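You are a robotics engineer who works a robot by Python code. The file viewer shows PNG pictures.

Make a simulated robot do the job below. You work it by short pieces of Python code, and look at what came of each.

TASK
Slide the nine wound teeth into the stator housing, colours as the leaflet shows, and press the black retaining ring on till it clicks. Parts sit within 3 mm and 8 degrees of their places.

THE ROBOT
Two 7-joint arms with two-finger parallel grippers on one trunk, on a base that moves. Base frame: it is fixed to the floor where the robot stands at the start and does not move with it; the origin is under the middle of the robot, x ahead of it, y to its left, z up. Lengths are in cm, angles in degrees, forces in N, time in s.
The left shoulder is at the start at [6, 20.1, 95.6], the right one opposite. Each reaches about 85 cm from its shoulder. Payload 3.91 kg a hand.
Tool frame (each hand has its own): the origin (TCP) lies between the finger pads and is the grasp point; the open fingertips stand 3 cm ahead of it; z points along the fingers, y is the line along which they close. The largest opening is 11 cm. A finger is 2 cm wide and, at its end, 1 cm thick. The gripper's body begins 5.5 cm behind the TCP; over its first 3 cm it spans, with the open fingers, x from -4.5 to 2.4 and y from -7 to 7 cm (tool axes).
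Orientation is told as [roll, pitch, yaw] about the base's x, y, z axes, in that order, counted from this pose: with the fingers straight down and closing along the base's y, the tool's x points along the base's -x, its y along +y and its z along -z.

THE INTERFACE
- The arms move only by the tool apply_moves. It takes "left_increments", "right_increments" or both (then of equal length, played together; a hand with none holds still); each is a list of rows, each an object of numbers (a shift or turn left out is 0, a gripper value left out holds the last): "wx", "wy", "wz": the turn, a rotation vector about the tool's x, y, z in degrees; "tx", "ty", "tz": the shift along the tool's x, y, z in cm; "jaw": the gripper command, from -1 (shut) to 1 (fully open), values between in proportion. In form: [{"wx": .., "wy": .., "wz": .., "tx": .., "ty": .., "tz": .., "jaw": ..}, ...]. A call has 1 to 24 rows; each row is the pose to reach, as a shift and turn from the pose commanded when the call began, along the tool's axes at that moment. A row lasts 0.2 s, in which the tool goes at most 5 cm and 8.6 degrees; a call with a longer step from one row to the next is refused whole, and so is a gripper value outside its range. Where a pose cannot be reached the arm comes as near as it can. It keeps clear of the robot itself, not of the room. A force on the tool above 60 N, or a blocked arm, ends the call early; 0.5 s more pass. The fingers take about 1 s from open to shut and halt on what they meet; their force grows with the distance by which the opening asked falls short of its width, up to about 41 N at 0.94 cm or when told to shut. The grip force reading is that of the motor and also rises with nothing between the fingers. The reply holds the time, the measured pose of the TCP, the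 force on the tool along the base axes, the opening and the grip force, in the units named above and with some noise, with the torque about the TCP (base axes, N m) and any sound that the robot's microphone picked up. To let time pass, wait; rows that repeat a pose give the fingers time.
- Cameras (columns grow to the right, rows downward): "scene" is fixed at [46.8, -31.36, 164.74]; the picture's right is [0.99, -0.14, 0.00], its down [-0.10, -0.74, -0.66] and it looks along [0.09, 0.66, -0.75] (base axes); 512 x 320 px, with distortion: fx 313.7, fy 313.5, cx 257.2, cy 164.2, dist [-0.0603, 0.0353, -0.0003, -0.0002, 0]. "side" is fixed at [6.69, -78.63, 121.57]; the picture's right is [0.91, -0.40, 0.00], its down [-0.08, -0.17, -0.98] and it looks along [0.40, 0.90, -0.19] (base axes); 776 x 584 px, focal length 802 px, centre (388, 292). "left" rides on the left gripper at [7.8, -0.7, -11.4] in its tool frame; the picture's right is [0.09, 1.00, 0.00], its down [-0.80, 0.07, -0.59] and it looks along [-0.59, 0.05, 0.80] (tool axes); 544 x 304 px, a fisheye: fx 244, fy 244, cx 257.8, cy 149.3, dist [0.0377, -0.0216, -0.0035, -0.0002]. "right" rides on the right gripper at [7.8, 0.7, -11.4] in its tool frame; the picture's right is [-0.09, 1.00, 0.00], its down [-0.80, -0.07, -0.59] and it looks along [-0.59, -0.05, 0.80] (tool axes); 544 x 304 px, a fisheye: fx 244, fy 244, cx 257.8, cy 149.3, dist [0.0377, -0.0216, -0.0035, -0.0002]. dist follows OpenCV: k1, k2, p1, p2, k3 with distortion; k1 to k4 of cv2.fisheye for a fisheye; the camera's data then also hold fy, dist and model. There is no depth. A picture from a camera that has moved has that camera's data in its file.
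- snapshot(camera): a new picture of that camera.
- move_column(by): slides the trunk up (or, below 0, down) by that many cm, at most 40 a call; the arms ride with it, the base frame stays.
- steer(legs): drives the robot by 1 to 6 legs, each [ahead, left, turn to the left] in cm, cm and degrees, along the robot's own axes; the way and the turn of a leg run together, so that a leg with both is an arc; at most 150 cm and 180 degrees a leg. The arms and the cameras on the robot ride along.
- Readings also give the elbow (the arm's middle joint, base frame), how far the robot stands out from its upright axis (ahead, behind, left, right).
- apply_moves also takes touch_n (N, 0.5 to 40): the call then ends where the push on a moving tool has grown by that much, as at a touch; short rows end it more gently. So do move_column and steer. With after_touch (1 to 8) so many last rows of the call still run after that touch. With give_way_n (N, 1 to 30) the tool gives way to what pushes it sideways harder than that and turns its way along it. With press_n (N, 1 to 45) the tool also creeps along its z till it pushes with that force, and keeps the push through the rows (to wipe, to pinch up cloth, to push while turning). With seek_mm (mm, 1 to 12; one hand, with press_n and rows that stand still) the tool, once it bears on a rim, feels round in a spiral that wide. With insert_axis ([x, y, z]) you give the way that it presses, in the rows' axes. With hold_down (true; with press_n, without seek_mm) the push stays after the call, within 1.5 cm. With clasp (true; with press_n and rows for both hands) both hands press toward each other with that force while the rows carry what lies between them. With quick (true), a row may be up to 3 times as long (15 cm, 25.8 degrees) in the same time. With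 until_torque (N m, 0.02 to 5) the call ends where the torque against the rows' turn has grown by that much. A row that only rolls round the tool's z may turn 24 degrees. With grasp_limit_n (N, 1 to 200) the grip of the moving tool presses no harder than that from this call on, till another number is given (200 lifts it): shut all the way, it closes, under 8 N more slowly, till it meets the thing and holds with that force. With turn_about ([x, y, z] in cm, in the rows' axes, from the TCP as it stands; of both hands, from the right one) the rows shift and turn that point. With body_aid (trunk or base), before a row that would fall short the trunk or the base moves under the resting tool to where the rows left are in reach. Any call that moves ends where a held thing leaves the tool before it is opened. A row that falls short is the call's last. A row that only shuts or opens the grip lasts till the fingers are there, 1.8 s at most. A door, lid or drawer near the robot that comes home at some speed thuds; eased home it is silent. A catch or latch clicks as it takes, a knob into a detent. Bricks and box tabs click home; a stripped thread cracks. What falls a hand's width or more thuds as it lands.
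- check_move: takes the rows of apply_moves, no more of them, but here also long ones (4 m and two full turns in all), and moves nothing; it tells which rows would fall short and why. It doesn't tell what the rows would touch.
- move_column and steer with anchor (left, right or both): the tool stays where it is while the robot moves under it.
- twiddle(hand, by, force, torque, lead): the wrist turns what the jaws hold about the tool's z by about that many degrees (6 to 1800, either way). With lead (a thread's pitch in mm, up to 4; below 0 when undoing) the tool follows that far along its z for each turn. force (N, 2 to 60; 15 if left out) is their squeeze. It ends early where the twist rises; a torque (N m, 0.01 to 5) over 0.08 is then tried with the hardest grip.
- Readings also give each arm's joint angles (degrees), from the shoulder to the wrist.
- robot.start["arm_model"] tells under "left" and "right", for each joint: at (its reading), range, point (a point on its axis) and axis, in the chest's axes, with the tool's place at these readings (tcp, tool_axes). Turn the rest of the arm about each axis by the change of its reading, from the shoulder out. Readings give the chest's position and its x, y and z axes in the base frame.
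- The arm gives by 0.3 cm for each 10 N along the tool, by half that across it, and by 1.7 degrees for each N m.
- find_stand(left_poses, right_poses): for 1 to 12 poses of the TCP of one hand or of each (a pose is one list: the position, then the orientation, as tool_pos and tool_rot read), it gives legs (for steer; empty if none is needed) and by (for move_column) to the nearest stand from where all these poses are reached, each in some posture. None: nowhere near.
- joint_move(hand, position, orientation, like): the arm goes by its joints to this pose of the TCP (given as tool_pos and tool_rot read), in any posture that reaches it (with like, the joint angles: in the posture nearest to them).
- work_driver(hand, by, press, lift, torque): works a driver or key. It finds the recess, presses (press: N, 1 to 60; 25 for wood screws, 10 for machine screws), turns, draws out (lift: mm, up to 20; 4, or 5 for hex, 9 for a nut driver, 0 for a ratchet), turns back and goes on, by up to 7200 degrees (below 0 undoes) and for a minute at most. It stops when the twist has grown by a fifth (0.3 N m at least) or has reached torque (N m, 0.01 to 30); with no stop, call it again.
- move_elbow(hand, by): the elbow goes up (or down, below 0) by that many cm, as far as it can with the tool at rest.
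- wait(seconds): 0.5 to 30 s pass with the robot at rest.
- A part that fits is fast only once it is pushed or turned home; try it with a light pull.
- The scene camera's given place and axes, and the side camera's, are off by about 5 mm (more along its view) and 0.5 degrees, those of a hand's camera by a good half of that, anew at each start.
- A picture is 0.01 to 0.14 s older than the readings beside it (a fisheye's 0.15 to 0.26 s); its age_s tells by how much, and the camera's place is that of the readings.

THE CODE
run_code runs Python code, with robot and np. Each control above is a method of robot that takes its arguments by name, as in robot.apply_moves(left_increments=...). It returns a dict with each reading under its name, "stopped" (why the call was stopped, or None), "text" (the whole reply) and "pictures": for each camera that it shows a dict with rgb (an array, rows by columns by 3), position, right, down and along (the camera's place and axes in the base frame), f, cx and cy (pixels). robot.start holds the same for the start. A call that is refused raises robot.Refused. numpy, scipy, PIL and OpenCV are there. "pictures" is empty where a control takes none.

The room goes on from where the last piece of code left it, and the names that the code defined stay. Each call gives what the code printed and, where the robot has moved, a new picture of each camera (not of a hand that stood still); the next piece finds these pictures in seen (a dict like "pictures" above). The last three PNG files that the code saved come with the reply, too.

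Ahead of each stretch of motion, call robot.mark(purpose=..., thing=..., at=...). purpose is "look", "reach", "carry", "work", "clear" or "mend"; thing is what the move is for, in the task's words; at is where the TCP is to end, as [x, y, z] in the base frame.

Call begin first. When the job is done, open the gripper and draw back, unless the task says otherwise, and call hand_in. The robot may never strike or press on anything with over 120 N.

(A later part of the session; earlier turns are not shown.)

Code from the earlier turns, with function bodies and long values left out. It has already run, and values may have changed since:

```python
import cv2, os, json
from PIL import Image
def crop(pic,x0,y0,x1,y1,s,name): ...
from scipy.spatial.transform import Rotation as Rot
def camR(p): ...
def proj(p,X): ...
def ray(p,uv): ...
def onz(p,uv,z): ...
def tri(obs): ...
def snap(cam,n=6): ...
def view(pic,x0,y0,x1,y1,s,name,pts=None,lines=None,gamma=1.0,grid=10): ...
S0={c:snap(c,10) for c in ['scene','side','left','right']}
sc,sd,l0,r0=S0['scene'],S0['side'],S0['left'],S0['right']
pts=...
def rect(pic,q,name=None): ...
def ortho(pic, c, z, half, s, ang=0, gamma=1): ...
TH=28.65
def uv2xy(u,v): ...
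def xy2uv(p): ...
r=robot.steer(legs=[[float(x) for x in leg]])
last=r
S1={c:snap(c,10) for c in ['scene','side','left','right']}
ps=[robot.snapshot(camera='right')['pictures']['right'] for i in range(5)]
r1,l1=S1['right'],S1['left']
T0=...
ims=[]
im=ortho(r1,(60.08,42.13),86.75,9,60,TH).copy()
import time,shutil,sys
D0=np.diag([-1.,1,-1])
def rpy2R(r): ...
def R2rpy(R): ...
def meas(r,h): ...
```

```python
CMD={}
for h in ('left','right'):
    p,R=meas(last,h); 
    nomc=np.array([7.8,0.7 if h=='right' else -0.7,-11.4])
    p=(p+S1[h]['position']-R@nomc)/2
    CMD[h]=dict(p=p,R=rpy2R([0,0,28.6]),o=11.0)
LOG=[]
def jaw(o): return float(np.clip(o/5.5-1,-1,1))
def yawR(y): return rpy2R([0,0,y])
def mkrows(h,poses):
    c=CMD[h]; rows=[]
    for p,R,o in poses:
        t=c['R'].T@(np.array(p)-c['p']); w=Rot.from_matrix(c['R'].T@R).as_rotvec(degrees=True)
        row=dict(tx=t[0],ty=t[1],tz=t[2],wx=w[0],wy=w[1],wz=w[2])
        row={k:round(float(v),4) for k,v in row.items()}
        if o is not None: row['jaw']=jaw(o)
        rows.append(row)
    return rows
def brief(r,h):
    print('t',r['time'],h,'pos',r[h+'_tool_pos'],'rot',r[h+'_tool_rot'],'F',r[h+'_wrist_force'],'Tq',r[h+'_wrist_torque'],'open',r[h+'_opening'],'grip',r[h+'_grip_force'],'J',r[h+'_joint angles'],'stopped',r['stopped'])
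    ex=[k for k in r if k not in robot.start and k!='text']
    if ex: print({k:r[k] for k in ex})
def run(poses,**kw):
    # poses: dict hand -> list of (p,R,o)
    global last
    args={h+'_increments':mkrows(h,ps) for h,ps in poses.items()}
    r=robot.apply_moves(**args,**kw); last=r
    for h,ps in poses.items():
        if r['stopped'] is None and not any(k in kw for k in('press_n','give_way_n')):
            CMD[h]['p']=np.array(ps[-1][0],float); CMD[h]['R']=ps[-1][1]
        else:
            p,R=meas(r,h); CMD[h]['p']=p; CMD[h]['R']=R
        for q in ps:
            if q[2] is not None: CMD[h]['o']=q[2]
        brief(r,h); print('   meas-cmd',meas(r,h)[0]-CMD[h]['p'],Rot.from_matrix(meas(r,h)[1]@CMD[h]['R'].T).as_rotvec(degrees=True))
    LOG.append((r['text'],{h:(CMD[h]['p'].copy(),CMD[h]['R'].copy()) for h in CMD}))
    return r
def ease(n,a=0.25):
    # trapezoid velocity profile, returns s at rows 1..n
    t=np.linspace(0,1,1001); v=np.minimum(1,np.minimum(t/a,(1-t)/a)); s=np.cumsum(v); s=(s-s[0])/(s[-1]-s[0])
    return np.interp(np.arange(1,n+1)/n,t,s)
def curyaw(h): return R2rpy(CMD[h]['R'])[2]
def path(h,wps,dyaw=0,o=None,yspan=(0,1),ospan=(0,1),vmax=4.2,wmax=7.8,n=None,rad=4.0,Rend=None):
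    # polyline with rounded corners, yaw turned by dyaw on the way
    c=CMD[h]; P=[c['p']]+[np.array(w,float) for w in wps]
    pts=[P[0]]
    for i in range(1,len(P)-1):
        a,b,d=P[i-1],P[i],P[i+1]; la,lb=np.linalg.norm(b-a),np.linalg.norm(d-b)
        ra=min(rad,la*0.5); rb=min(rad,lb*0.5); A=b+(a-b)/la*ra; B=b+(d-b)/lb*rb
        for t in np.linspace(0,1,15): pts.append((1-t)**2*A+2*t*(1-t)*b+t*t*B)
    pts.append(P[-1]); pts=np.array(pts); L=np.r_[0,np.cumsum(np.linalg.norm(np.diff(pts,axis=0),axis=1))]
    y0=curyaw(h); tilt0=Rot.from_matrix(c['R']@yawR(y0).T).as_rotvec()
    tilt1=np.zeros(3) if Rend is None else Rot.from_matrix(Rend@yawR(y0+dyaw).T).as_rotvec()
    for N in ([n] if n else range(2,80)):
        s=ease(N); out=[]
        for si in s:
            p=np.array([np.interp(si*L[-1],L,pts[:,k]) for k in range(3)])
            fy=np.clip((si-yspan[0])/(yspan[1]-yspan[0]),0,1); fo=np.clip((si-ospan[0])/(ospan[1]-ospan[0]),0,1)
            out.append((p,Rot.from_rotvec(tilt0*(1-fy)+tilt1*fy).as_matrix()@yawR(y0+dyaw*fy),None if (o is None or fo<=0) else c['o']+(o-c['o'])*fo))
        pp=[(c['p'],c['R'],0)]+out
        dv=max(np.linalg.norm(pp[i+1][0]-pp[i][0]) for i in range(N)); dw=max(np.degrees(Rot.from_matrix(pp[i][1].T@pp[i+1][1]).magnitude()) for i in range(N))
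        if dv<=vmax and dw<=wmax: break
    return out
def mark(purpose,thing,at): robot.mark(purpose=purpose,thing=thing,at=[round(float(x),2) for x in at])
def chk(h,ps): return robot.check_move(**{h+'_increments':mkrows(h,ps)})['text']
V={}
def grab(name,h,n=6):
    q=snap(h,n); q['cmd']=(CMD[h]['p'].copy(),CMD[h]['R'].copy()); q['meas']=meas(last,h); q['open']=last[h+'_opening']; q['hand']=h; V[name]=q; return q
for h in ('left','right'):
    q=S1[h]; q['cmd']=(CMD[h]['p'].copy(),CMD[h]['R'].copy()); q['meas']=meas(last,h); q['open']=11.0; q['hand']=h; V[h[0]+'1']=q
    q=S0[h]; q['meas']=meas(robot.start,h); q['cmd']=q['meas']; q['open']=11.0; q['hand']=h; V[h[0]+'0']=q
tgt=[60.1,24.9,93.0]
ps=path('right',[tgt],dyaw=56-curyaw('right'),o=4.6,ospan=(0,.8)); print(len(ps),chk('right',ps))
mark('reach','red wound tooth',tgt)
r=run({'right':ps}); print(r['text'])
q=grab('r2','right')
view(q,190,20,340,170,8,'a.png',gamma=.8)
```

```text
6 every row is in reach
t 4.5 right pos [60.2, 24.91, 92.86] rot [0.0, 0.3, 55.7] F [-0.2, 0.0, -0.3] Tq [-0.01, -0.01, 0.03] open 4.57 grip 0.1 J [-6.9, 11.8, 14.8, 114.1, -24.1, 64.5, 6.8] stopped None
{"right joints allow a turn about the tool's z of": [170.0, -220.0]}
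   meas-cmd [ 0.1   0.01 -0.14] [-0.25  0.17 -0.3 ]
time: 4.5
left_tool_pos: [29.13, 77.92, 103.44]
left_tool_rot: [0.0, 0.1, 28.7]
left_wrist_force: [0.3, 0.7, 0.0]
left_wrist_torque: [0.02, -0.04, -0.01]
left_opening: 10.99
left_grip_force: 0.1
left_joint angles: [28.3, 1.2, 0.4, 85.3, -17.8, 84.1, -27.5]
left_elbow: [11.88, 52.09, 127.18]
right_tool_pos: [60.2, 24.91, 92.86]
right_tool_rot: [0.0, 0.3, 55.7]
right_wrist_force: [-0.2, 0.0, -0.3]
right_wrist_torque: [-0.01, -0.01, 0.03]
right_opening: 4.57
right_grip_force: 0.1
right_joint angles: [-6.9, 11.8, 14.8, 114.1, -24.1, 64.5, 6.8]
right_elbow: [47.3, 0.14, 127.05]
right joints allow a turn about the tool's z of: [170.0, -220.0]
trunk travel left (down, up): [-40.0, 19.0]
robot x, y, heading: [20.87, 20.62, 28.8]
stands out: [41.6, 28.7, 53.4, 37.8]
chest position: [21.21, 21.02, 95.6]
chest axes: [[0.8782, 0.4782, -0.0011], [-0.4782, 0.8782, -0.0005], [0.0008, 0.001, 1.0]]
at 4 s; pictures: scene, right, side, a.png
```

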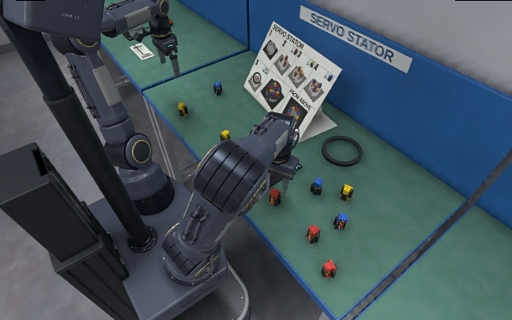

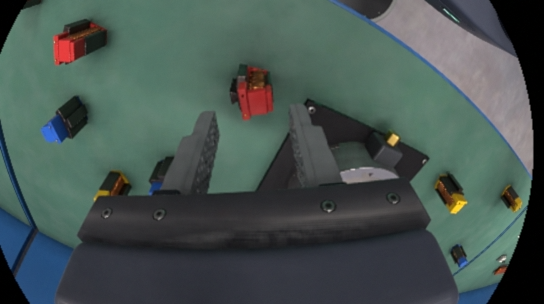

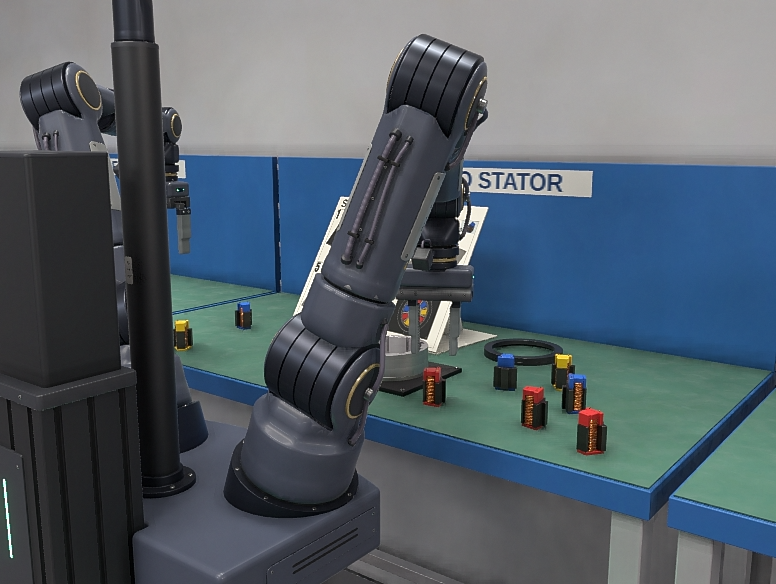

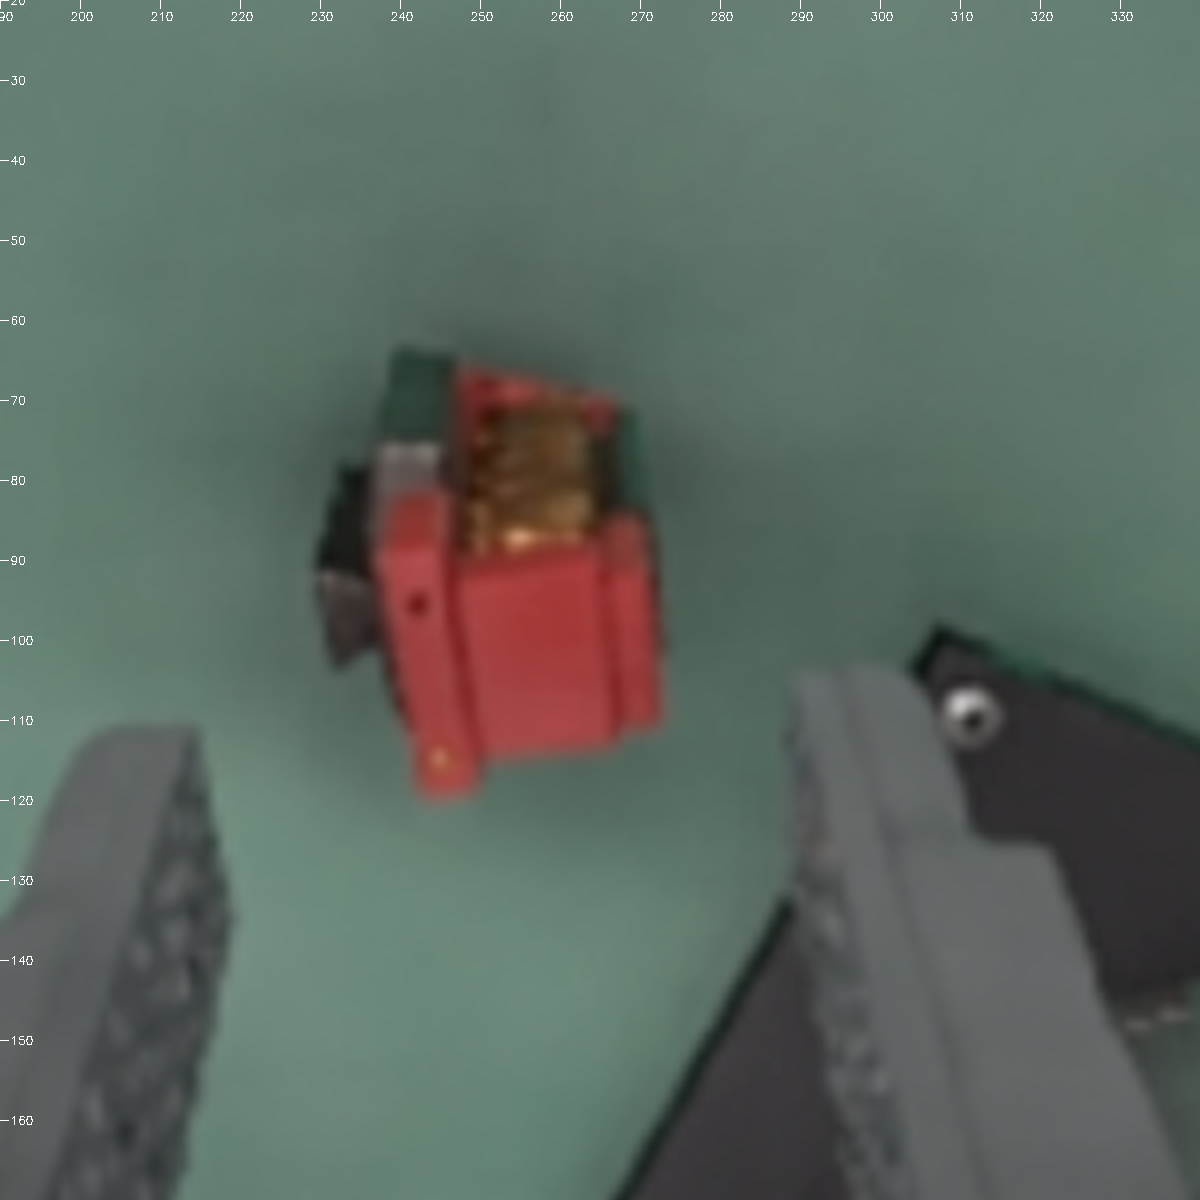

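```python
SH=dict(H=5.35,hi=3.8,hb=0.4,ao=1.2,ai=-1.2,a1=0.65,a2=-0.75,bo=1.4,bm=0.88,bi=0.95,hm=4.8,bc=1.1,by=1.7,ay=1.25,ayc=1.5,ad=2.0,bd0=0.3,bd1=0.52,bs=1.0,bb=1.5,bb2=1.0,ay1=0.65,as0=-1.2)
def prism(poly,z0,z1):
    poly=np.array(poly,float); n=len(poly); F=[]
    F.append((np.c_[poly,np.full(n,z1)],np.array([0,0,1.])))
    for i in range(n):
        p,q=poly[i],poly[(i+1)%n]; nn=np.array([q[1]-p[1],p[0]-q[0],0.])
        F.append((np.array([[*p,z0],[*q,z0],[*q,z1],[*p,z1]]),nn))
    return F
def box(a0,a1,b,z0,z1,b1=None):
    b1=b if b1 is None else b1
    return prism([(a0,-b),(a1,-b1),(a1,b1),(a0,b)],z0,z1)
def toothparts(s):
    # origin: centre of cap top; z down negative
    H=s['H']; z=lambda h:h-H
    bottom=[box(s['ai'],s['ao'],s['bb2'],z(0),z(s['hb']),s['bb'])]
    slabs=[((s['ai'],s['a2']),[box(s['as0'],s['a2'],s['bs'],z(s['hb']),z(s['hi'])),box(s['ai'],s['a2'],s['bi'],z(s['hi']),0)]),
     ((s['a2'],s['a1']),[box(s['a2'],s['a1'],s['bc']-0.1,z(s['hb']),z(s['hm']),s['bc']+0.05),box(s['a2'],s['a1'],s['bm'],z(s['hm']),0)]),
     ((s['a1'],s['ayc']),[prism([(s['ay1'],-s['by']),(s['ay'],-s['by']),(s['ayc'],-s['bd0']),(s['ayc'],s['bd0']),(s['ay'],s['by']),(s['ay1'],s['by'])],z(s['hb']),z(s['hi'])),box(s['a1'],s['ao'],s['bo'],z(s['hi']),0)]),
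     ((s['ayc'],s['ad']),[box(s['ayc'],s['ad'],s['bd0'],z(s['hb']),z(s['hi']),s['bd1'])])]
    k=1; out=[]
    def lab(parts):
        nonlocal k; L=[]
        for F in parts:
            for v,n in F: L.append((v,n,k)); k+=1
        return L
    return lab(bottom),[(rng,lab(p)) for rng,p in slabs],k
def toothfaces(cam,p,R,s=None):
    bottom,slabs,k=toothparts(s or SH); c=R.T@(cam['position']-p)
    order=sorted(slabs,key=lambda t:-max(t[0][0]-c[0],c[0]-t[0][1]))
    F=bottom+[f for t in order for f in t[1]]
    return [(v@R.T+p,l) for v,n,l in F if n@(c-v[0])>0],k
def Rz(a): return Rot.from_euler('z',a,degrees=True).as_matrix()
SS=6
def cover(cam,faces,k,roi,sig):
    x0,y0,x1,y1=roi; w,h=x1-x0,y1-y0; lab=np.zeros((h*SS,w*SS),np.uint8)
    uv=proj(cam,np.vstack([v for v,l in faces])); uv=((uv-[x0,y0]+0.5)*SS-0.5)*16; i=0
    for v,l in faces:
        cv2.fillPoly(lab,[np.round(uv[i:i+len(v)]).astype(np.int32)],int(l),8,4); i+=len(v)
    idx=((np.arange(h*SS)//SS)[:,None]*w+(np.arange(w*SS)//SS)[None,:])*k+lab
    C=(np.bincount(idx.ravel(),minlength=w*h*k)/SS**2).reshape(h,w,k).astype(np.float32)
    return cv2.GaussianBlur(C,(0,0),sig,borderType=cv2.BORDER_REPLICATE).reshape(-1,k)
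class Ob:
    def __init__(s,cam,facefun,x,sig=0.7,mask=None,pad=3):
        s.cam=cam; s.ff=facefun; s.sig=sig; s.mask=mask; s.pad=pad; s.setroi(x)
    def setroi(s,x):
        F,k=s.ff(x); uv=proj(s.cam,np.vstack([v for v,l in F])); Hh,W=s.cam['rgb'].shape[:2]; m=s.pad+2
        s.roi=(max(0,int(uv[:,0].min())-m),max(0,int(uv[:,1].min())-m),min(W,int(uv[:,0].max())+m+2),min(Hh,int(uv[:,1].max())+m+2))
        x0,y0,x1,y1=s.roi; s.I=s.cam['rgb'][y0:y1,x0:x1].reshape(-1,3).astype(np.float32)
        C=cover(s.cam,F,k,s.roi,0.3); fg=(C[:,0]<0.9).reshape(y1-y0,x1-x0).astype(np.uint8)
        s.w0=cv2.dilate(fg,cv2.getStructuringElement(cv2.MORPH_ELLIPSE,(2*s.pad+1,)*2)).ravel().astype(np.float32)
        if s.mask is not None: s.w0*=s.mask[y0:y1,x0:x1].ravel()
        s.w=s.w0.copy(); yy,xx=np.mgrid[-1:1:(y1-y0)*1j,-1:1:(x1-x0)*1j]; s.B=np.c_[xx.ravel(),yy.ravel(),(xx*yy).ravel(),(xx*xx).ravel(),(yy*yy).ravel()].astype(np.float32)
    def A(s,x):
        F,k=s.ff(x); C=cover(s.cam,F,k,s.roi,s.sig); return np.c_[C,C[:,:1]*s.B]
    def solve(s,x):
        A=s.A(x)
        for it in range(2):
            Aw=A*s.w[:,None]; G=Aw.T@A; lam=0.05
            prior=np.zeros((A.shape[1],3)); prior[:-5]=70
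            s.col=np.linalg.solve(G+lam*np.eye(len(G)),Aw.T@s.I+lam*prior); s.pred=A@s.col; s.res=s.I-s.pred
            e=np.linalg.norm(s.res,axis=1); s.w=s.w0/(1+(e/22)**2)
        s.Ac=A; return float((s.w0*np.log1p((e/22)**2)).sum()/max(1,s.w0.sum()))
    def jac(s,x,idx,steps):
        J=[]; sw=np.sqrt(s.w)[:,None]; Aw=s.Ac*sw; Gi=np.linalg.inv(Aw.T@Aw+0.05*np.eye(Aw.shape[1]))
        for i,st in zip(idx,steps):
            d=np.zeros(len(x)); d[i]=st; D=(s.A(x+d)-s.A(x-d))@s.col/(2*st)*sw
            D-=0.7*Aw@(Gi@(Aw.T@D)); J.append(D.ravel())
        return np.array(J).T,(s.res*sw).ravel()
    def show(s,x,sc=7):
        x0,y0,x1,y1=s.roi; F,k=s.ff(x)
        pr=s.cam['rgb'].copy(); pr[y0:y1,x0:x1]=np.clip(s.pred*(s.w0[:,None]>0),0,255).reshape(y1-y0,x1-x0,3)
        return np.hstack([view(s.cam,x0,y0,x1,y1,sc,None,gamma=.7,grid=0),view(pr,x0,y0,x1,y1,sc,None,gamma=.7,grid=0)])
def gn(obs,x,steps,prior=None,iters=8,verbose=False,reroi=True):
    # obs: list of (Ob, idx); prior: (x0, sigma)
    x=np.array(x,float); steps=np.array(steps,float)
    for it in range(iters):
        Hs=np.zeros((len(x),len(x))); g=np.zeros(len(x)); cs=[]
        for o,idx in obs:
            if reroi and it in(2,4,7): o.setroi(x)
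            cs.append(o.solve(x)); J,r=o.jac(x,idx,steps[idx]); Hs[np.ix_(idx,idx)]+=J.T@J/30**2; g[idx]+=J.T@r/30**2
        if prior is not None: Hs+=np.diag(1/prior[1]**2); g+=(prior[0]-x)/prior[1]**2
        dx=np.linalg.solve(Hs+1e-6*np.eye(len(x)),g); dx=np.clip(dx*1.3,-6*steps,6*steps); x+=dx
        if verbose: print(it,np.round(np.mean(cs),4),np.abs(dx/steps).max().round(2))
        if np.abs(dx/steps).max()<0.05 and it>4: break
    for o,idx in obs: o.solve(x)
    return x,np.sqrt(np.diag(np.linalg.inv(Hs+1e-6*np.eye(len(x)))))
def mosaic(ims,name,W=1500):
    rows=[];cur=[];w=0
    for im in ims:
        if w+im.shape[1]>W and cur: rows.append(cur);cur=[];w=0
        cur.append(im); w+=im.shape[1]
    rows.append(cur); Ht=sum(max(i.shape[0] for i in r) for r in rows); W=max(sum(i.shape[1] for i in r) for r in rows); out=np.zeros((Ht,W,3),np.uint8); y=0
    for r in rows:
        x=0
        for im in r: out[y:y+im.shape[0],x:x+im.shape[1]]=im; x+=im.shape[1]
        y+=max(i.shape[0] for i in r)
    Image.fromarray(out).save(name)
HD=dict(red1=-34,red2=-55,red3=12,blue2=146,blue1=-135,yel1=50,yel2=-147,yel3=72,blue3=115)
r2=V['r2']
lst=[('red1',r2,(256,101)),('red3',r2,(61,50)),('blue2',r2,(52,132)),('red1',r1,(298.5,24)),('red2',r1,(176.5,42.5)),('blue1',r1,(266.5,116)),('blue2',r1,(176,104)),('yel2',l0,(301.5,153)),('yel3',l0,(451,71)),('yel3',l1,(213,48)),
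('red1',sd,(432,368)),('red2',sd,(533,388.5)),('red3',sd,(591,411.5)),('blue1',sd,(506,356)),('yel2',sd,(292,336)),('yel3',sd,(182,322))]
lst[1]=('red2',r2,(61,50))
t=time.time(); ims=[]; X0=[]
for k,cam,uv in lst:
    c=onz(cam,uv,87.0)[0]
    if cam is sd: c=sd['position']+ray(sd,uv)[0]*np.linalg.norm(onz(T0[k][0],T0[k][1],87)[0]-sd['position'])
    x=np.r_[c,HD[k]]; o=Ob(cam,lambda x,cam=cam:toothfaces(cam,x[:3],Rz(x[3])),x,sig=0.5 if cam is sd else 0.7)
    x,sg=gn([(o,[0,1,2,3])],x,[.04,.04,.04,1.5],prior=(x.copy(),np.array([.3,.3,.02,10]) if cam is not sd else np.array([.2,.2,.5,10])))
    print(k,x,sg,round(o.solve(x),3)); ims.append(o.show(x,5)); X0.append(x)
print(time.time()-t); mosaic(ims,'a.png')
```

```text
red1 [ 60.64  25.18  87.01 -31.48] [0.01 0.01 0.02 0.36] 0.374
red2 [ 69.59  10.25  87.02 -53.25] [0.02 0.01 0.02 0.32] 0.448
blue2 [ 79.19  13.05  87.02 148.9 ] [0.03 0.02 0.02 0.68] 0.347
red1 [ 60.39  24.69  87.01 -33.35] [0.01 0.01 0.02 0.57] 0.358
red2 [ 69.07  10.13  87.   -53.94] [0.02 0.01 0.02 0.57] 0.294
blue1 [  75.21   26.73   87.01 -128.23] [0.02 0.01 0.02 0.65] 0.26
blue2 [ 78.67  12.68  87.02 147.18] [0.02 0.02 0.02 0.8 ] 0.246
yel2 [  46.88   53.96   87.01 -144.59] [0.02 0.01 0.02 0.53] 0.368
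yel3 [30.53 73.39 86.99 71.75] [0.01 0.02 0.02 0.48] 0.383
yel3 [30.53 72.38 87.   71.53] [0.01 0.01 0.02 0.48] 0.376
red1 [ 59.7   25.01  87.19 -32.85] [0.02 0.04 0.02 0.56] 0.921
red2 [ 68.18  10.78  87.25 -55.12] [0.03 0.04 0.02 0.45] 0.721
red3 [69.37 -0.25 87.29 13.96] [0.03 0.03 0.02 0.45] 0.7
blue1 [  74.11   27.08   87.16 -130.78] [0.03 0.03 0.02 1.  ] 0.621
yel2 [  46.85   53.87   87.13 -140.01] [0.02 0.05 0.02 0.85] 0.514
yel3 [30.65 72.41 87.24 72.21] [0.01 0.06 0.02 0.6 ] 0.654
4.428536653518677
at 4 s; pictures: a.png
```

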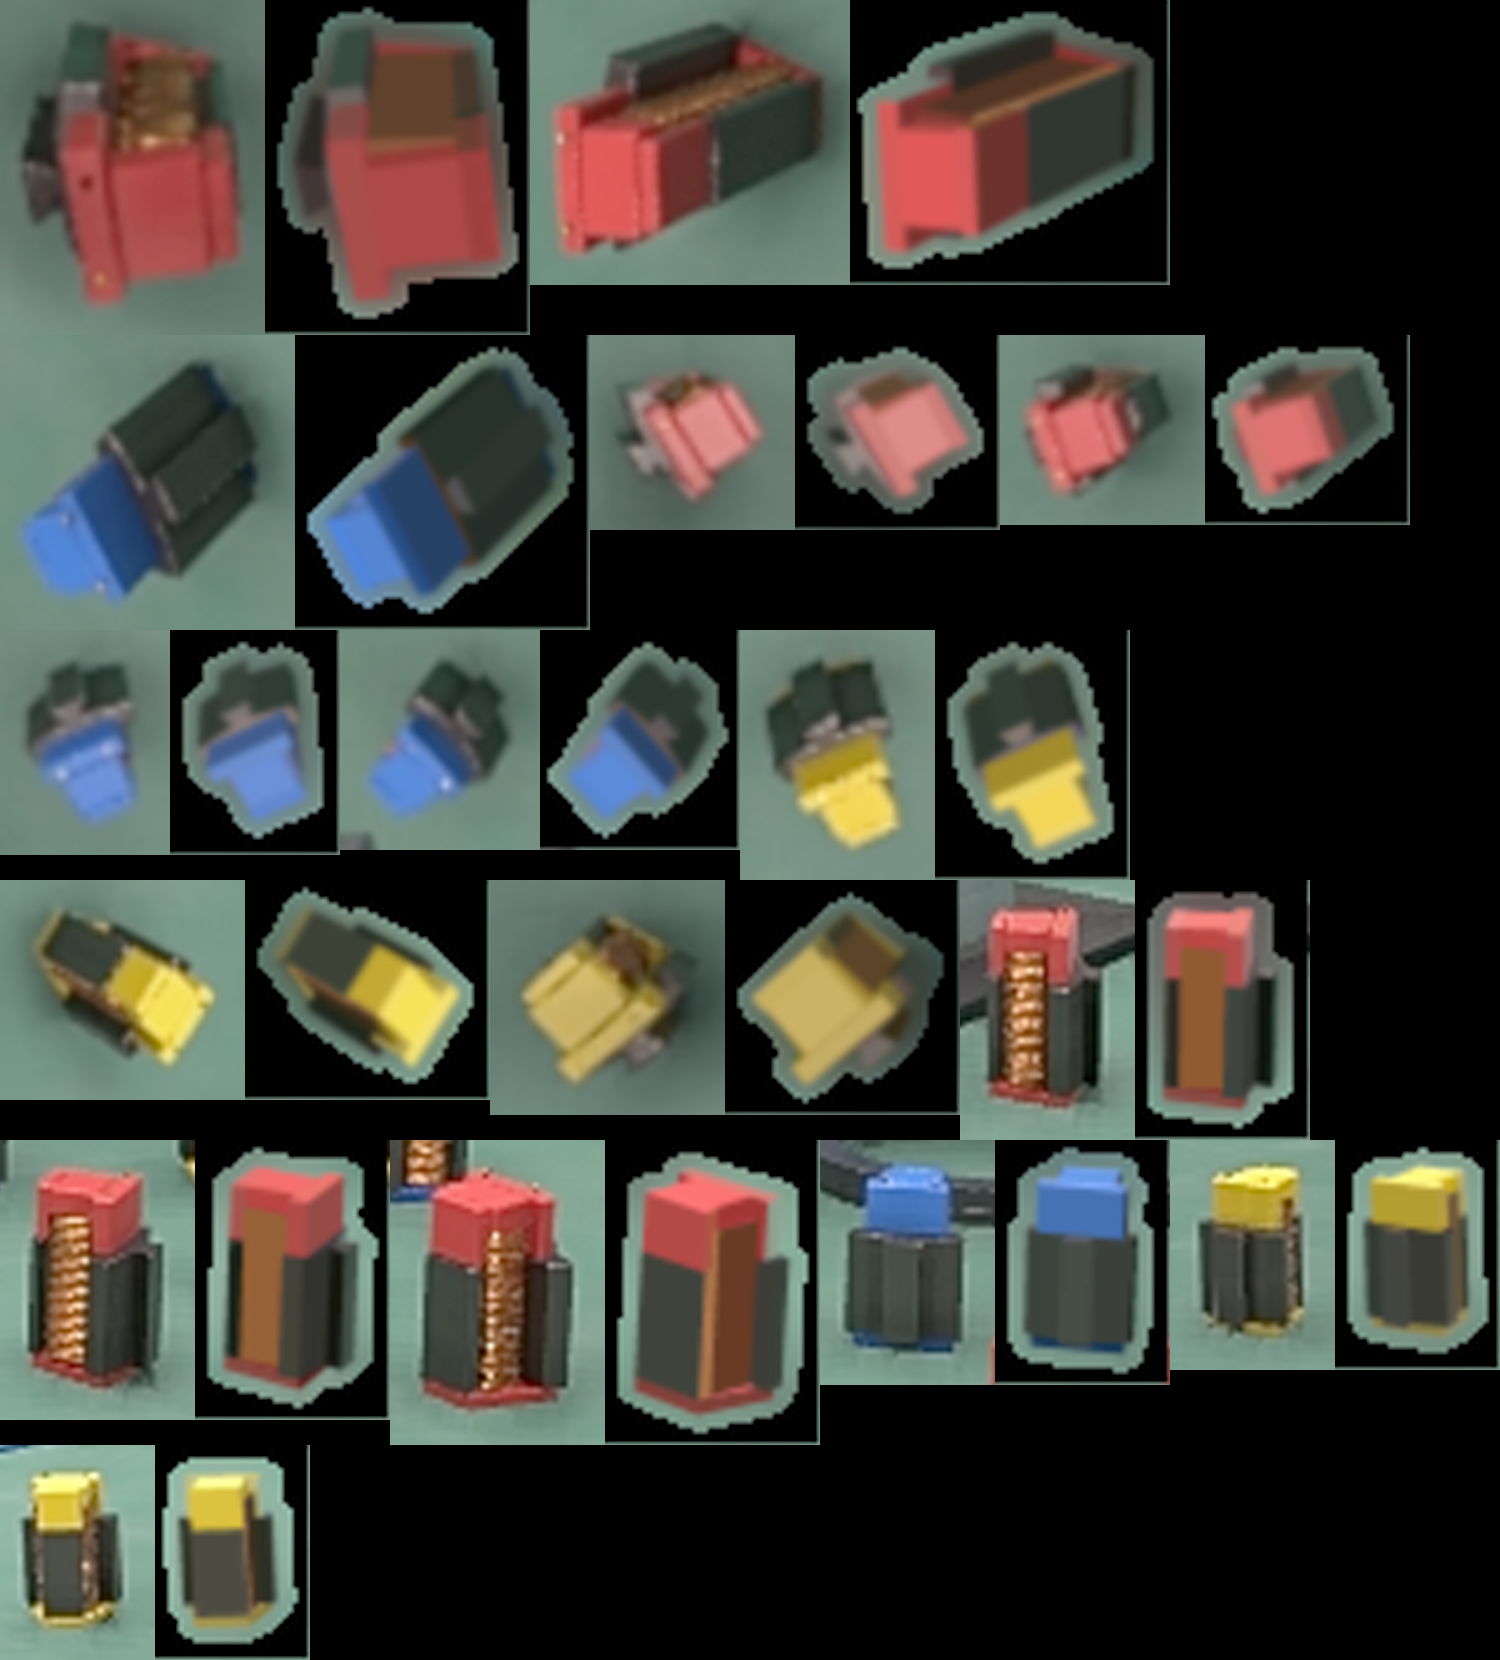

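```python
keys=[k for k in SH if k not in('ai','hm')]
ns=len(keys)
def shape(x):
    s=dict(SH); s.update({k:x[i] for i,k in enumerate(keys)}); s['ai']=-s['ao']; s['hm']=s['H']-0.55; return s
x=np.r_[[SH[k] for k in keys],np.concatenate(X0)]
obs=[]; sig=[0.25]*ns; steps=[.04]*ns
for j,(k,cam,uv) in enumerate(lst):
    b=ns+4*j
    if cam is not sd: x[b+2]=87.15; x[b:b+2]=onz(cam,proj(cam,X0[j][:3]),87.15)[0,:2]
    o=Ob(cam,lambda x,cam=cam,b=b:toothfaces(cam,x[b:b+3],Rz(x[b+3]),shape(x)),x,sig=0.45 if cam is sd else 0.6)
    obs.append((o,list(range(ns))+list(range(b,b+4))))
    sig+= [.5,.5,.1,10] if cam is not sd else [.2,.2,.5,10]; steps+=[.04,.04,.04,1.5]
t=time.time()
x,sg=gn(obs,x,steps,prior=(x.copy(),np.array(sig)),iters=12,verbose=True); print(time.time()-t)
print({k:(round(x[i],2),round(sg[i],3)) for i,k in enumerate(keys)})
for j,(k,cam,uv) in enumerate(lst): print(k,x[ns+4*j:ns+4*j+4])
xs=x.copy()
mosaic([o.show(x,5) for o,i in obs],'a.png')
```

```text
0 0.4867 2.57
1 0.4451 2.35
2 0.433 1.66
3 0.4143 2.13
4 0.4142 1.48
5 0.4086 3.02
6 0.4062 3.08
7 0.4096 2.71
8 0.4038 2.29
9 0.3995 4.37
10 0.4007 1.97
11 0.3981 2.73
53.17279672622681
{'H': (np.float64(5.35), np.float64(0.011)), 'hi': (np.float64(3.8), np.float64(0.012)), 'hb': (np.float64(0.42), np.float64(0.014)), 'ao': (np.float64(1.22), np.float64(0.004)), 'a1': (np.float64(0.6), np.float64(0.01)), 'a2': (np.float64(-0.65), np.float64(0.01)), 'bo': (np.float64(1.29), np.float64(0.006)), 'bm': (np.float64(0.96), np.float64(0.005)), 'bi': (np.float64(0.79), np.float64(0.007)), 'bc': (np.float64(1.04), np.float64(0.011)), 'by': (np.float64(1.75), np.float64(0.005)), 'ay': (np.float64(1.4), np.float64(0.012)), 'ayc': (np.float64(1.6), np.float64(0.013)), 'ad': (np.float64(2.13), np.float64(0.007)), 'bd0':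 (np.float64(0.4), np.float64(0.017)), 'bd1': (np.float64(0.59), np.float64(0.012)), 'bs': (np.float64(0.83), np.float64(0.009)), 'bb': (np.float64(1.63), np.float64(0.018)), 'bb2': (np.float64(0.76), np.float64(0.02)), 'ay1': (np.float64(0.67), np.float64(0.012)), 'as0': (np.float64(-1.23), np.float64(0.009))}
red1 [ 60.52  25.14  87.42 -33.3 ]
red2 [ 69.27  10.51  87.47 -55.02]
blue2 [ 79.02  13.04  87.4  146.81]
red1 [ 60.34  24.7   87.06 -31.86]
red2 [ 69.    10.17  87.17 -53.81]
blue1 [  75.15   26.78   87.22 -127.96]
blue2 [ 78.59  12.65  87.24 146.58]
yel2 [  46.7    53.94   87.27 -143.79]
yel3 [30.44 73.16 87.22 69.97]
yel3 [30.51 72.36 87.08 71.99]
red1 [ 59.81  25.2   87.13 -34.24]
red2 [ 68.11  10.9   87.2  -51.84]
red3 [69.29 -0.15 87.26 17.6 ]
blue1 [  74.08   27.01   87.18 -131.13]
yel2 [  46.95   53.78   87.14 -138.27]
yel3 [30.65 72.48 87.2  72.63]
at 4 s; pictures: a.png
```

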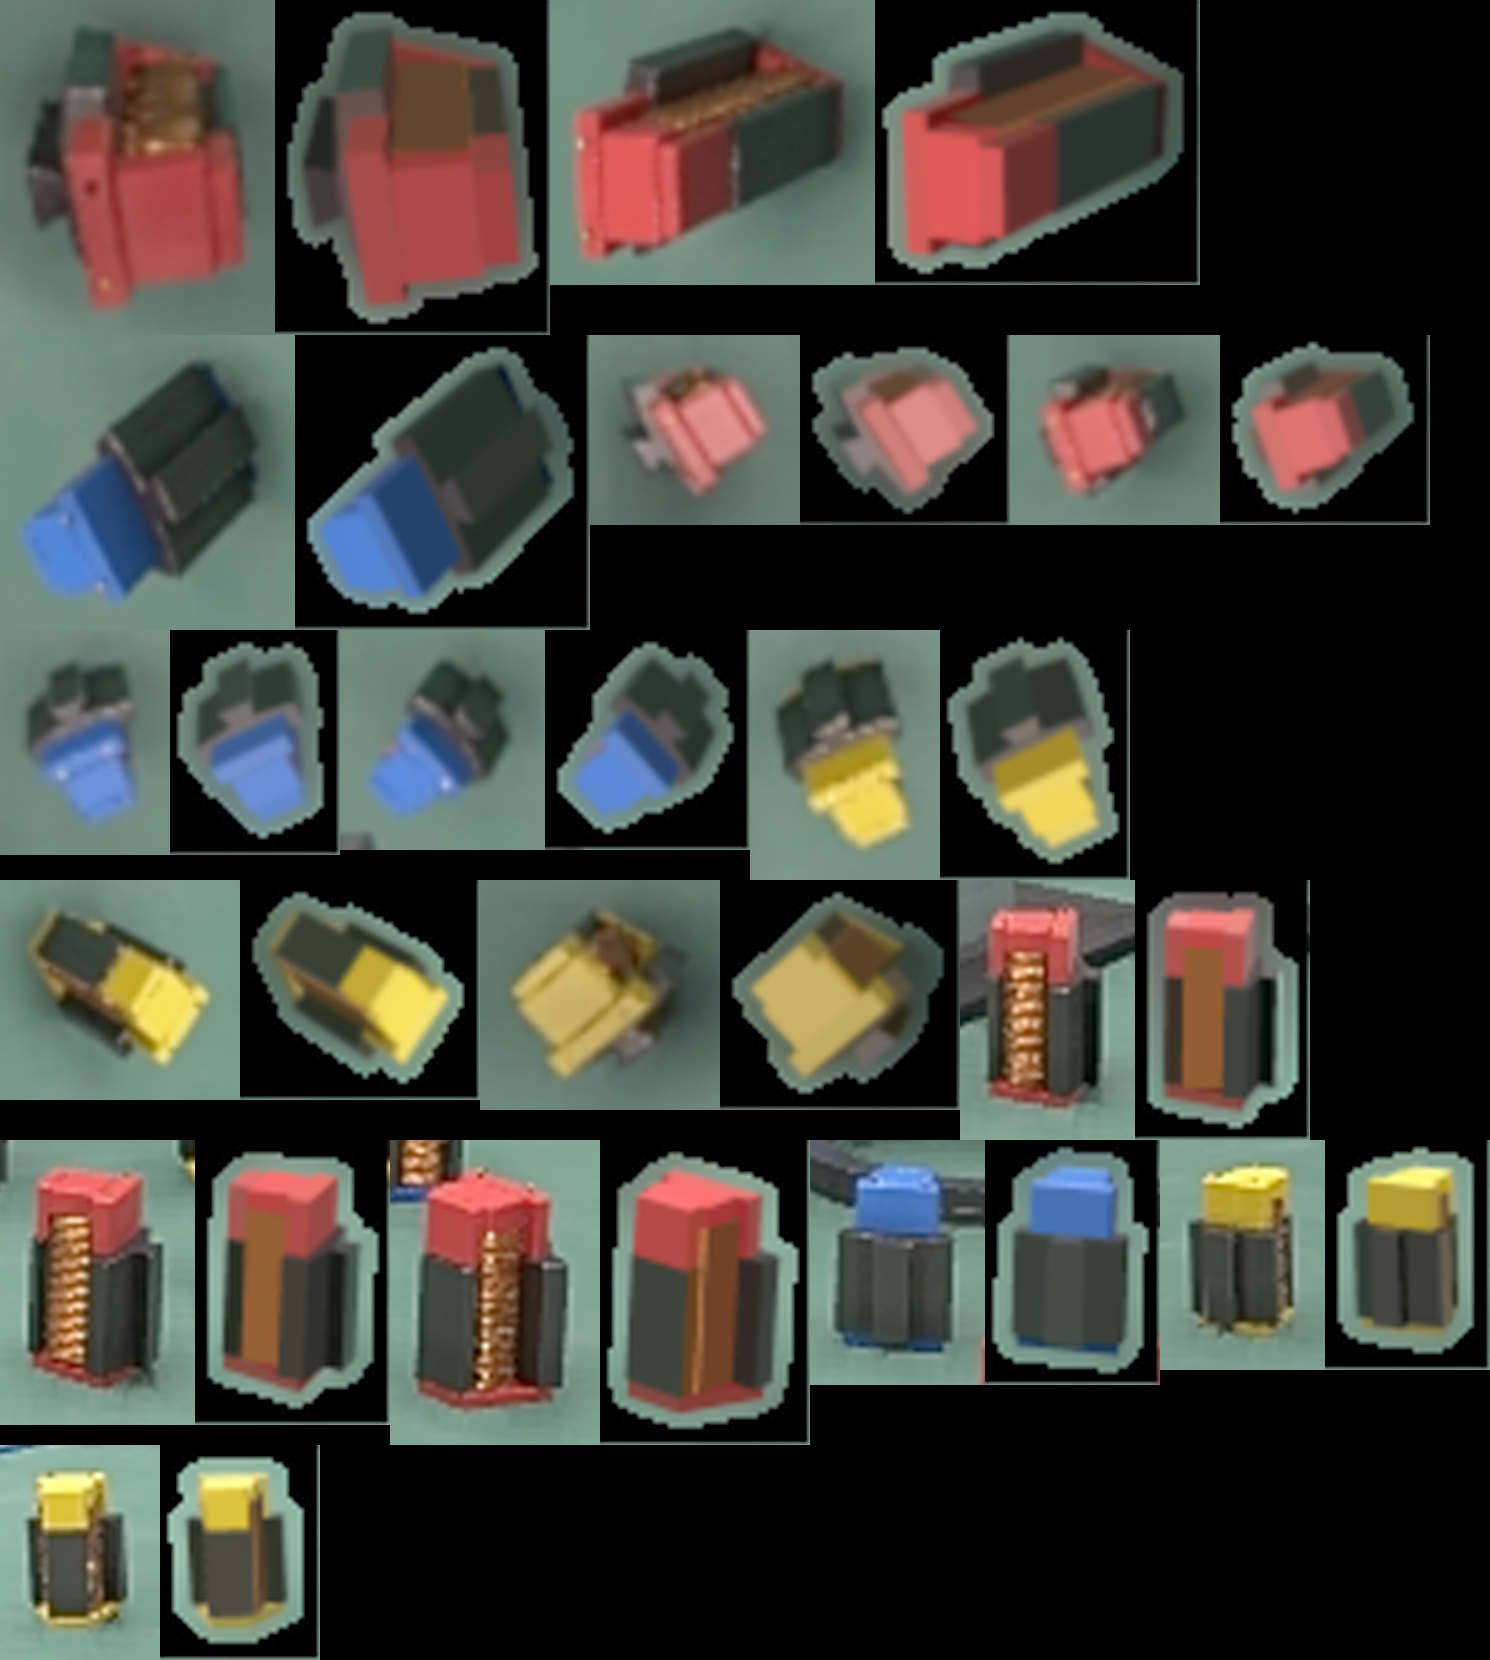

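```python
SH.update({k:float(v) for k,v in shape(xs).items()})
def nomcam(h):
    s=1 if h=='right' else -1
    M=np.array([[-0.088*s,0.996,0],[-0.801,-0.0707*s,-0.5945],[-0.592,-0.0527*s,0.804]]); u,_,vt=np.linalg.svd(M)
    return np.array([7.8,0.7*s,-11.4]),u@vt
def setcam(pic,pos,M):
    q=dict(pic); q['position']=pos; q['right'],q['down'],q['along']=M; return q
def toolpose(pic):
    # best guess of the tool pose for a hand picture
    h=pic['hand']; c,M=nomcam(h); R1=(M.T@camR(pic)).T; p1=pic['position']-R1@c
    p2,R2=pic['meas']; R=Rot.from_matrix([R1,R2]).mean().as_matrix()
    return (p1+p2)/2,R
HE={'left':np.zeros(6),'right':np.zeros(6)}
def handcam(pic,p=None,R=None,he=None):
    h=pic['hand']; c,M=nomcam(h); he=HE[h] if he is None else he
    if p is None: p,R=toolpose(pic)
    return setcam(pic,p+R@(c+he[:3]),M@Rot.from_rotvec(he[3:],degrees=True).as_matrix().T@R.T)
def fixcam(pic,e): return setcam(pic,pic['position']+e[:3],camR(pic)@Rot.from_rotvec(e[3:],degrees=True).as_matrix().T)
for k,v in V.items():
    c,M=nomcam(v['hand']); R1=(M.T@camR(v)).T; print(k,v['position']-R1@c,R2rpy(R1),v['meas'][0],R2rpy(v['meas'][1]),v['cmd'][0])
V['sc']=dict(S1['scene'],hand=None); V['sc0']=dict(sc,hand=None); V['sd']=dict(sd,hand=None)
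TP={'red1':[60.3,25,-33],'red2':[68.8,10.5,-54],'red3':[69.8,-0.6,14],'blue2':[78.4,13,147],'blue1':[74.8,27,-129],'yel1':[83.1,23,52],'yel2':[46.8,53.9,-142],'yel3':[30.5,72.5,72],'blue3':[45.7,85,115]}
init={'sc0':{k:pts[k][0] for k in pts if k in TP},'sc':{'yel3':(181.5,105)},'sd':{k:pts[k][1] for k in pts if k in TP and k not in('yel1',)},
 'r0':{'red1':(469,148.5),'blue1':(452.5,193),'yel1':(431.5,214.5)},'l0':{'yel2':(301.5,153),'yel3':(451,71),'blue3':(458,159)},
 'r1':{k:T0[k][1] for k in ['red1','red2','red3','blue2','blue1','yel1']},'l1':{'yel3':(213,48),'yel2':(56,88)},'r2':{'red1':(256,101),'red2':(61,50),'blue2':(52,132),'yel2':(459,204),'yel3':(517,205),'blue3':(464,262)}}
init['sd']['yel3']=(182,322); init['r1'].update({'yel2':(474,52),'blue3':(522,120)})
OBS=[]; ims=[]
for vk,d in init.items():
    cam=V[vk]
    for k,uv in d.items():
        c=cam['position']+ray(cam,uv)[0]*np.linalg.norm(np.r_[TP[k][:2],87.2]-cam['position'])
        x=np.r_[c,TP[k][2]]; o=Ob(cam,lambda x,cam=cam:toothfaces(cam,x[:3],Rz(x[3])),x,sig=0.45 if vk=='sd' else 0.6)
        dist=np.linalg.norm(c-cam['position'])/cam['f']
        x,sg=gn([(o,[0,1,2,3])],x,[.35*dist]*3+[2.5],prior=(x.copy(),np.array([.25,.25,.25,8])),iters=10)
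        OBS.append((vk,k,proj(cam,x[:3]+[0,0,-1.0])[0],x[3],sg[3])); print(vk,k,x,sg[3].round(1)); 
        if vk not in('sd',): ims.append(o.show(x,3))
mosaic(ims,'a.png')
view(r2,295,90,440,185,8,'b.png',gamma=.8)
Image.fromarray(np.hstack([view(l1,0,55,80,155,7,None,gamma=.8),view(l0,180,125,270,180,7*100/55,None,gamma=.8)[:700,:900]])).save('c.png')
```

```text
l1 [ 28.91  77.72 103.48] [-0.03 -0.07 28.59] [ 28.98  77.75 103.54] [ 0.   0.  28.7] [ 28.93  77.74 103.5 ]
l0 [ 34.21  46.44 103.24] [0.03 0.1  0.02] [ 34.22  46.39 103.44] [0.  0.1 0. ] [ 34.22  46.39 103.44]
r1 [ 65.82  21.11 109.45] [-0.02 -0.05 28.55] [ 65.64  20.98 109.42] [ 0.   0.  28.5] [ 65.72  21.04 109.43]
r0 [ 39.39 -20.9  109.43] [-0.03  0.04 -0.04] [ 39.41 -21.02 109.47] [0. 0. 0.] [ 39.41 -21.02 109.47]
r2 [60.27 25.04 92.93] [ 0.    0.3  55.86] [60.2  24.91 92.86] [ 0.   0.3 55.7] [60.1 24.9 93. ]
sc0 red1 [ 59.96  25.08  87.06 -33.22] 1.9
sc0 blue1 [  74.53   27.17   87.28 -129.23] 2.0
sc0 yel1 [82.66 23.15 87.2  48.69] 1.4
sc0 blue2 [ 78.16  13.24  87.23 148.5 ] 1.8
sc0 red2 [ 68.58  10.65  87.31 -53.66] 1.3
sc0 red3 [69.9  -0.41 87.23 10.98] 1.4
sc0 yel2 [  46.88   53.91   87.18 -144.22] 1.9
sc0 blue3 [45.67 85.02 87.31 98.93] 2.2
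sc yel3 [30.4  72.58 87.36 73.45] 1.9
sd red1 [ 59.89  25.32  87.1  -34.68] 0.7
sd blue1 [  74.23   27.28   87.09 -130.06] 0.9
sd blue2 [ 77.69  13.55  87.08 150.17] 0.5
sd red2 [ 68.21  11.03  87.14 -51.9 ] 0.5
sd red3 [69.18 -0.28 87.33 17.56] 0.5
sd yel2 [  46.97   53.81   87.13 -140.25] 0.8
sd blue3 [45.78 84.76 87.13 94.93] 0.6
sd yel3 [30.58 72.11 87.29 71.75] 0.6
r0 red1 [ 60.31  25.29  87.48 -32.25] 1.2
r0 blue1 [  74.96   27.44   87.55 -126.98] 1.9
r0 yel1 [82.96 23.57 87.59 51.85] 1.9
l0 yel2 [  46.89   54.02   87.01 -143.79] 0.5
l0 yel3 [30.43 72.97 87.44 69.72] 0.5
l0 blue3 [45.81 85.26 87.21 93.42] 1.1
r1 red1 [ 60.34  24.7   87.   -31.98] 0.6
r1 red2 [ 68.99  10.19  87.21 -53.86] 0.6
r1 red3 [70.22 -0.96 87.18 12.22] 0.6
r1 blue2 [ 78.54  12.66  87.33 146.58] 0.7
r1 blue1 [  75.08   26.74   87.37 -128.46] 0.7
r1 yel1 [83.12 22.5  87.42 48.48] 0.7
r1 yel2 [  47.28   54.11   87.16 -143.72] 0.7
r1 blue3 [46.37 85.51 87.6  93.85] 1.8
l1 yel3 [30.45 72.36 87.29 71.77] 0.4
l1 yel2 [  46.68   53.23   87.42 -145.09] 0.5
r2 red1 [ 60.5   25.12  87.49 -33.25] 0.3
r2 red2 [ 69.08  10.63  87.72 -54.9 ] 0.3
r2 blue2 [ 78.77  13.11  87.57 146.94] 0.6
r2 yel2 [  47.5    53.85   87.97 -145.12] 0.6
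r2 yel3 [30.83 73.24 87.86 76.7 ] 2.0
r2 blue3 [ 45.93  85.39  88.13 120.95] 1.9
at 4 s; pictures: a.png, b.png, c.png
```

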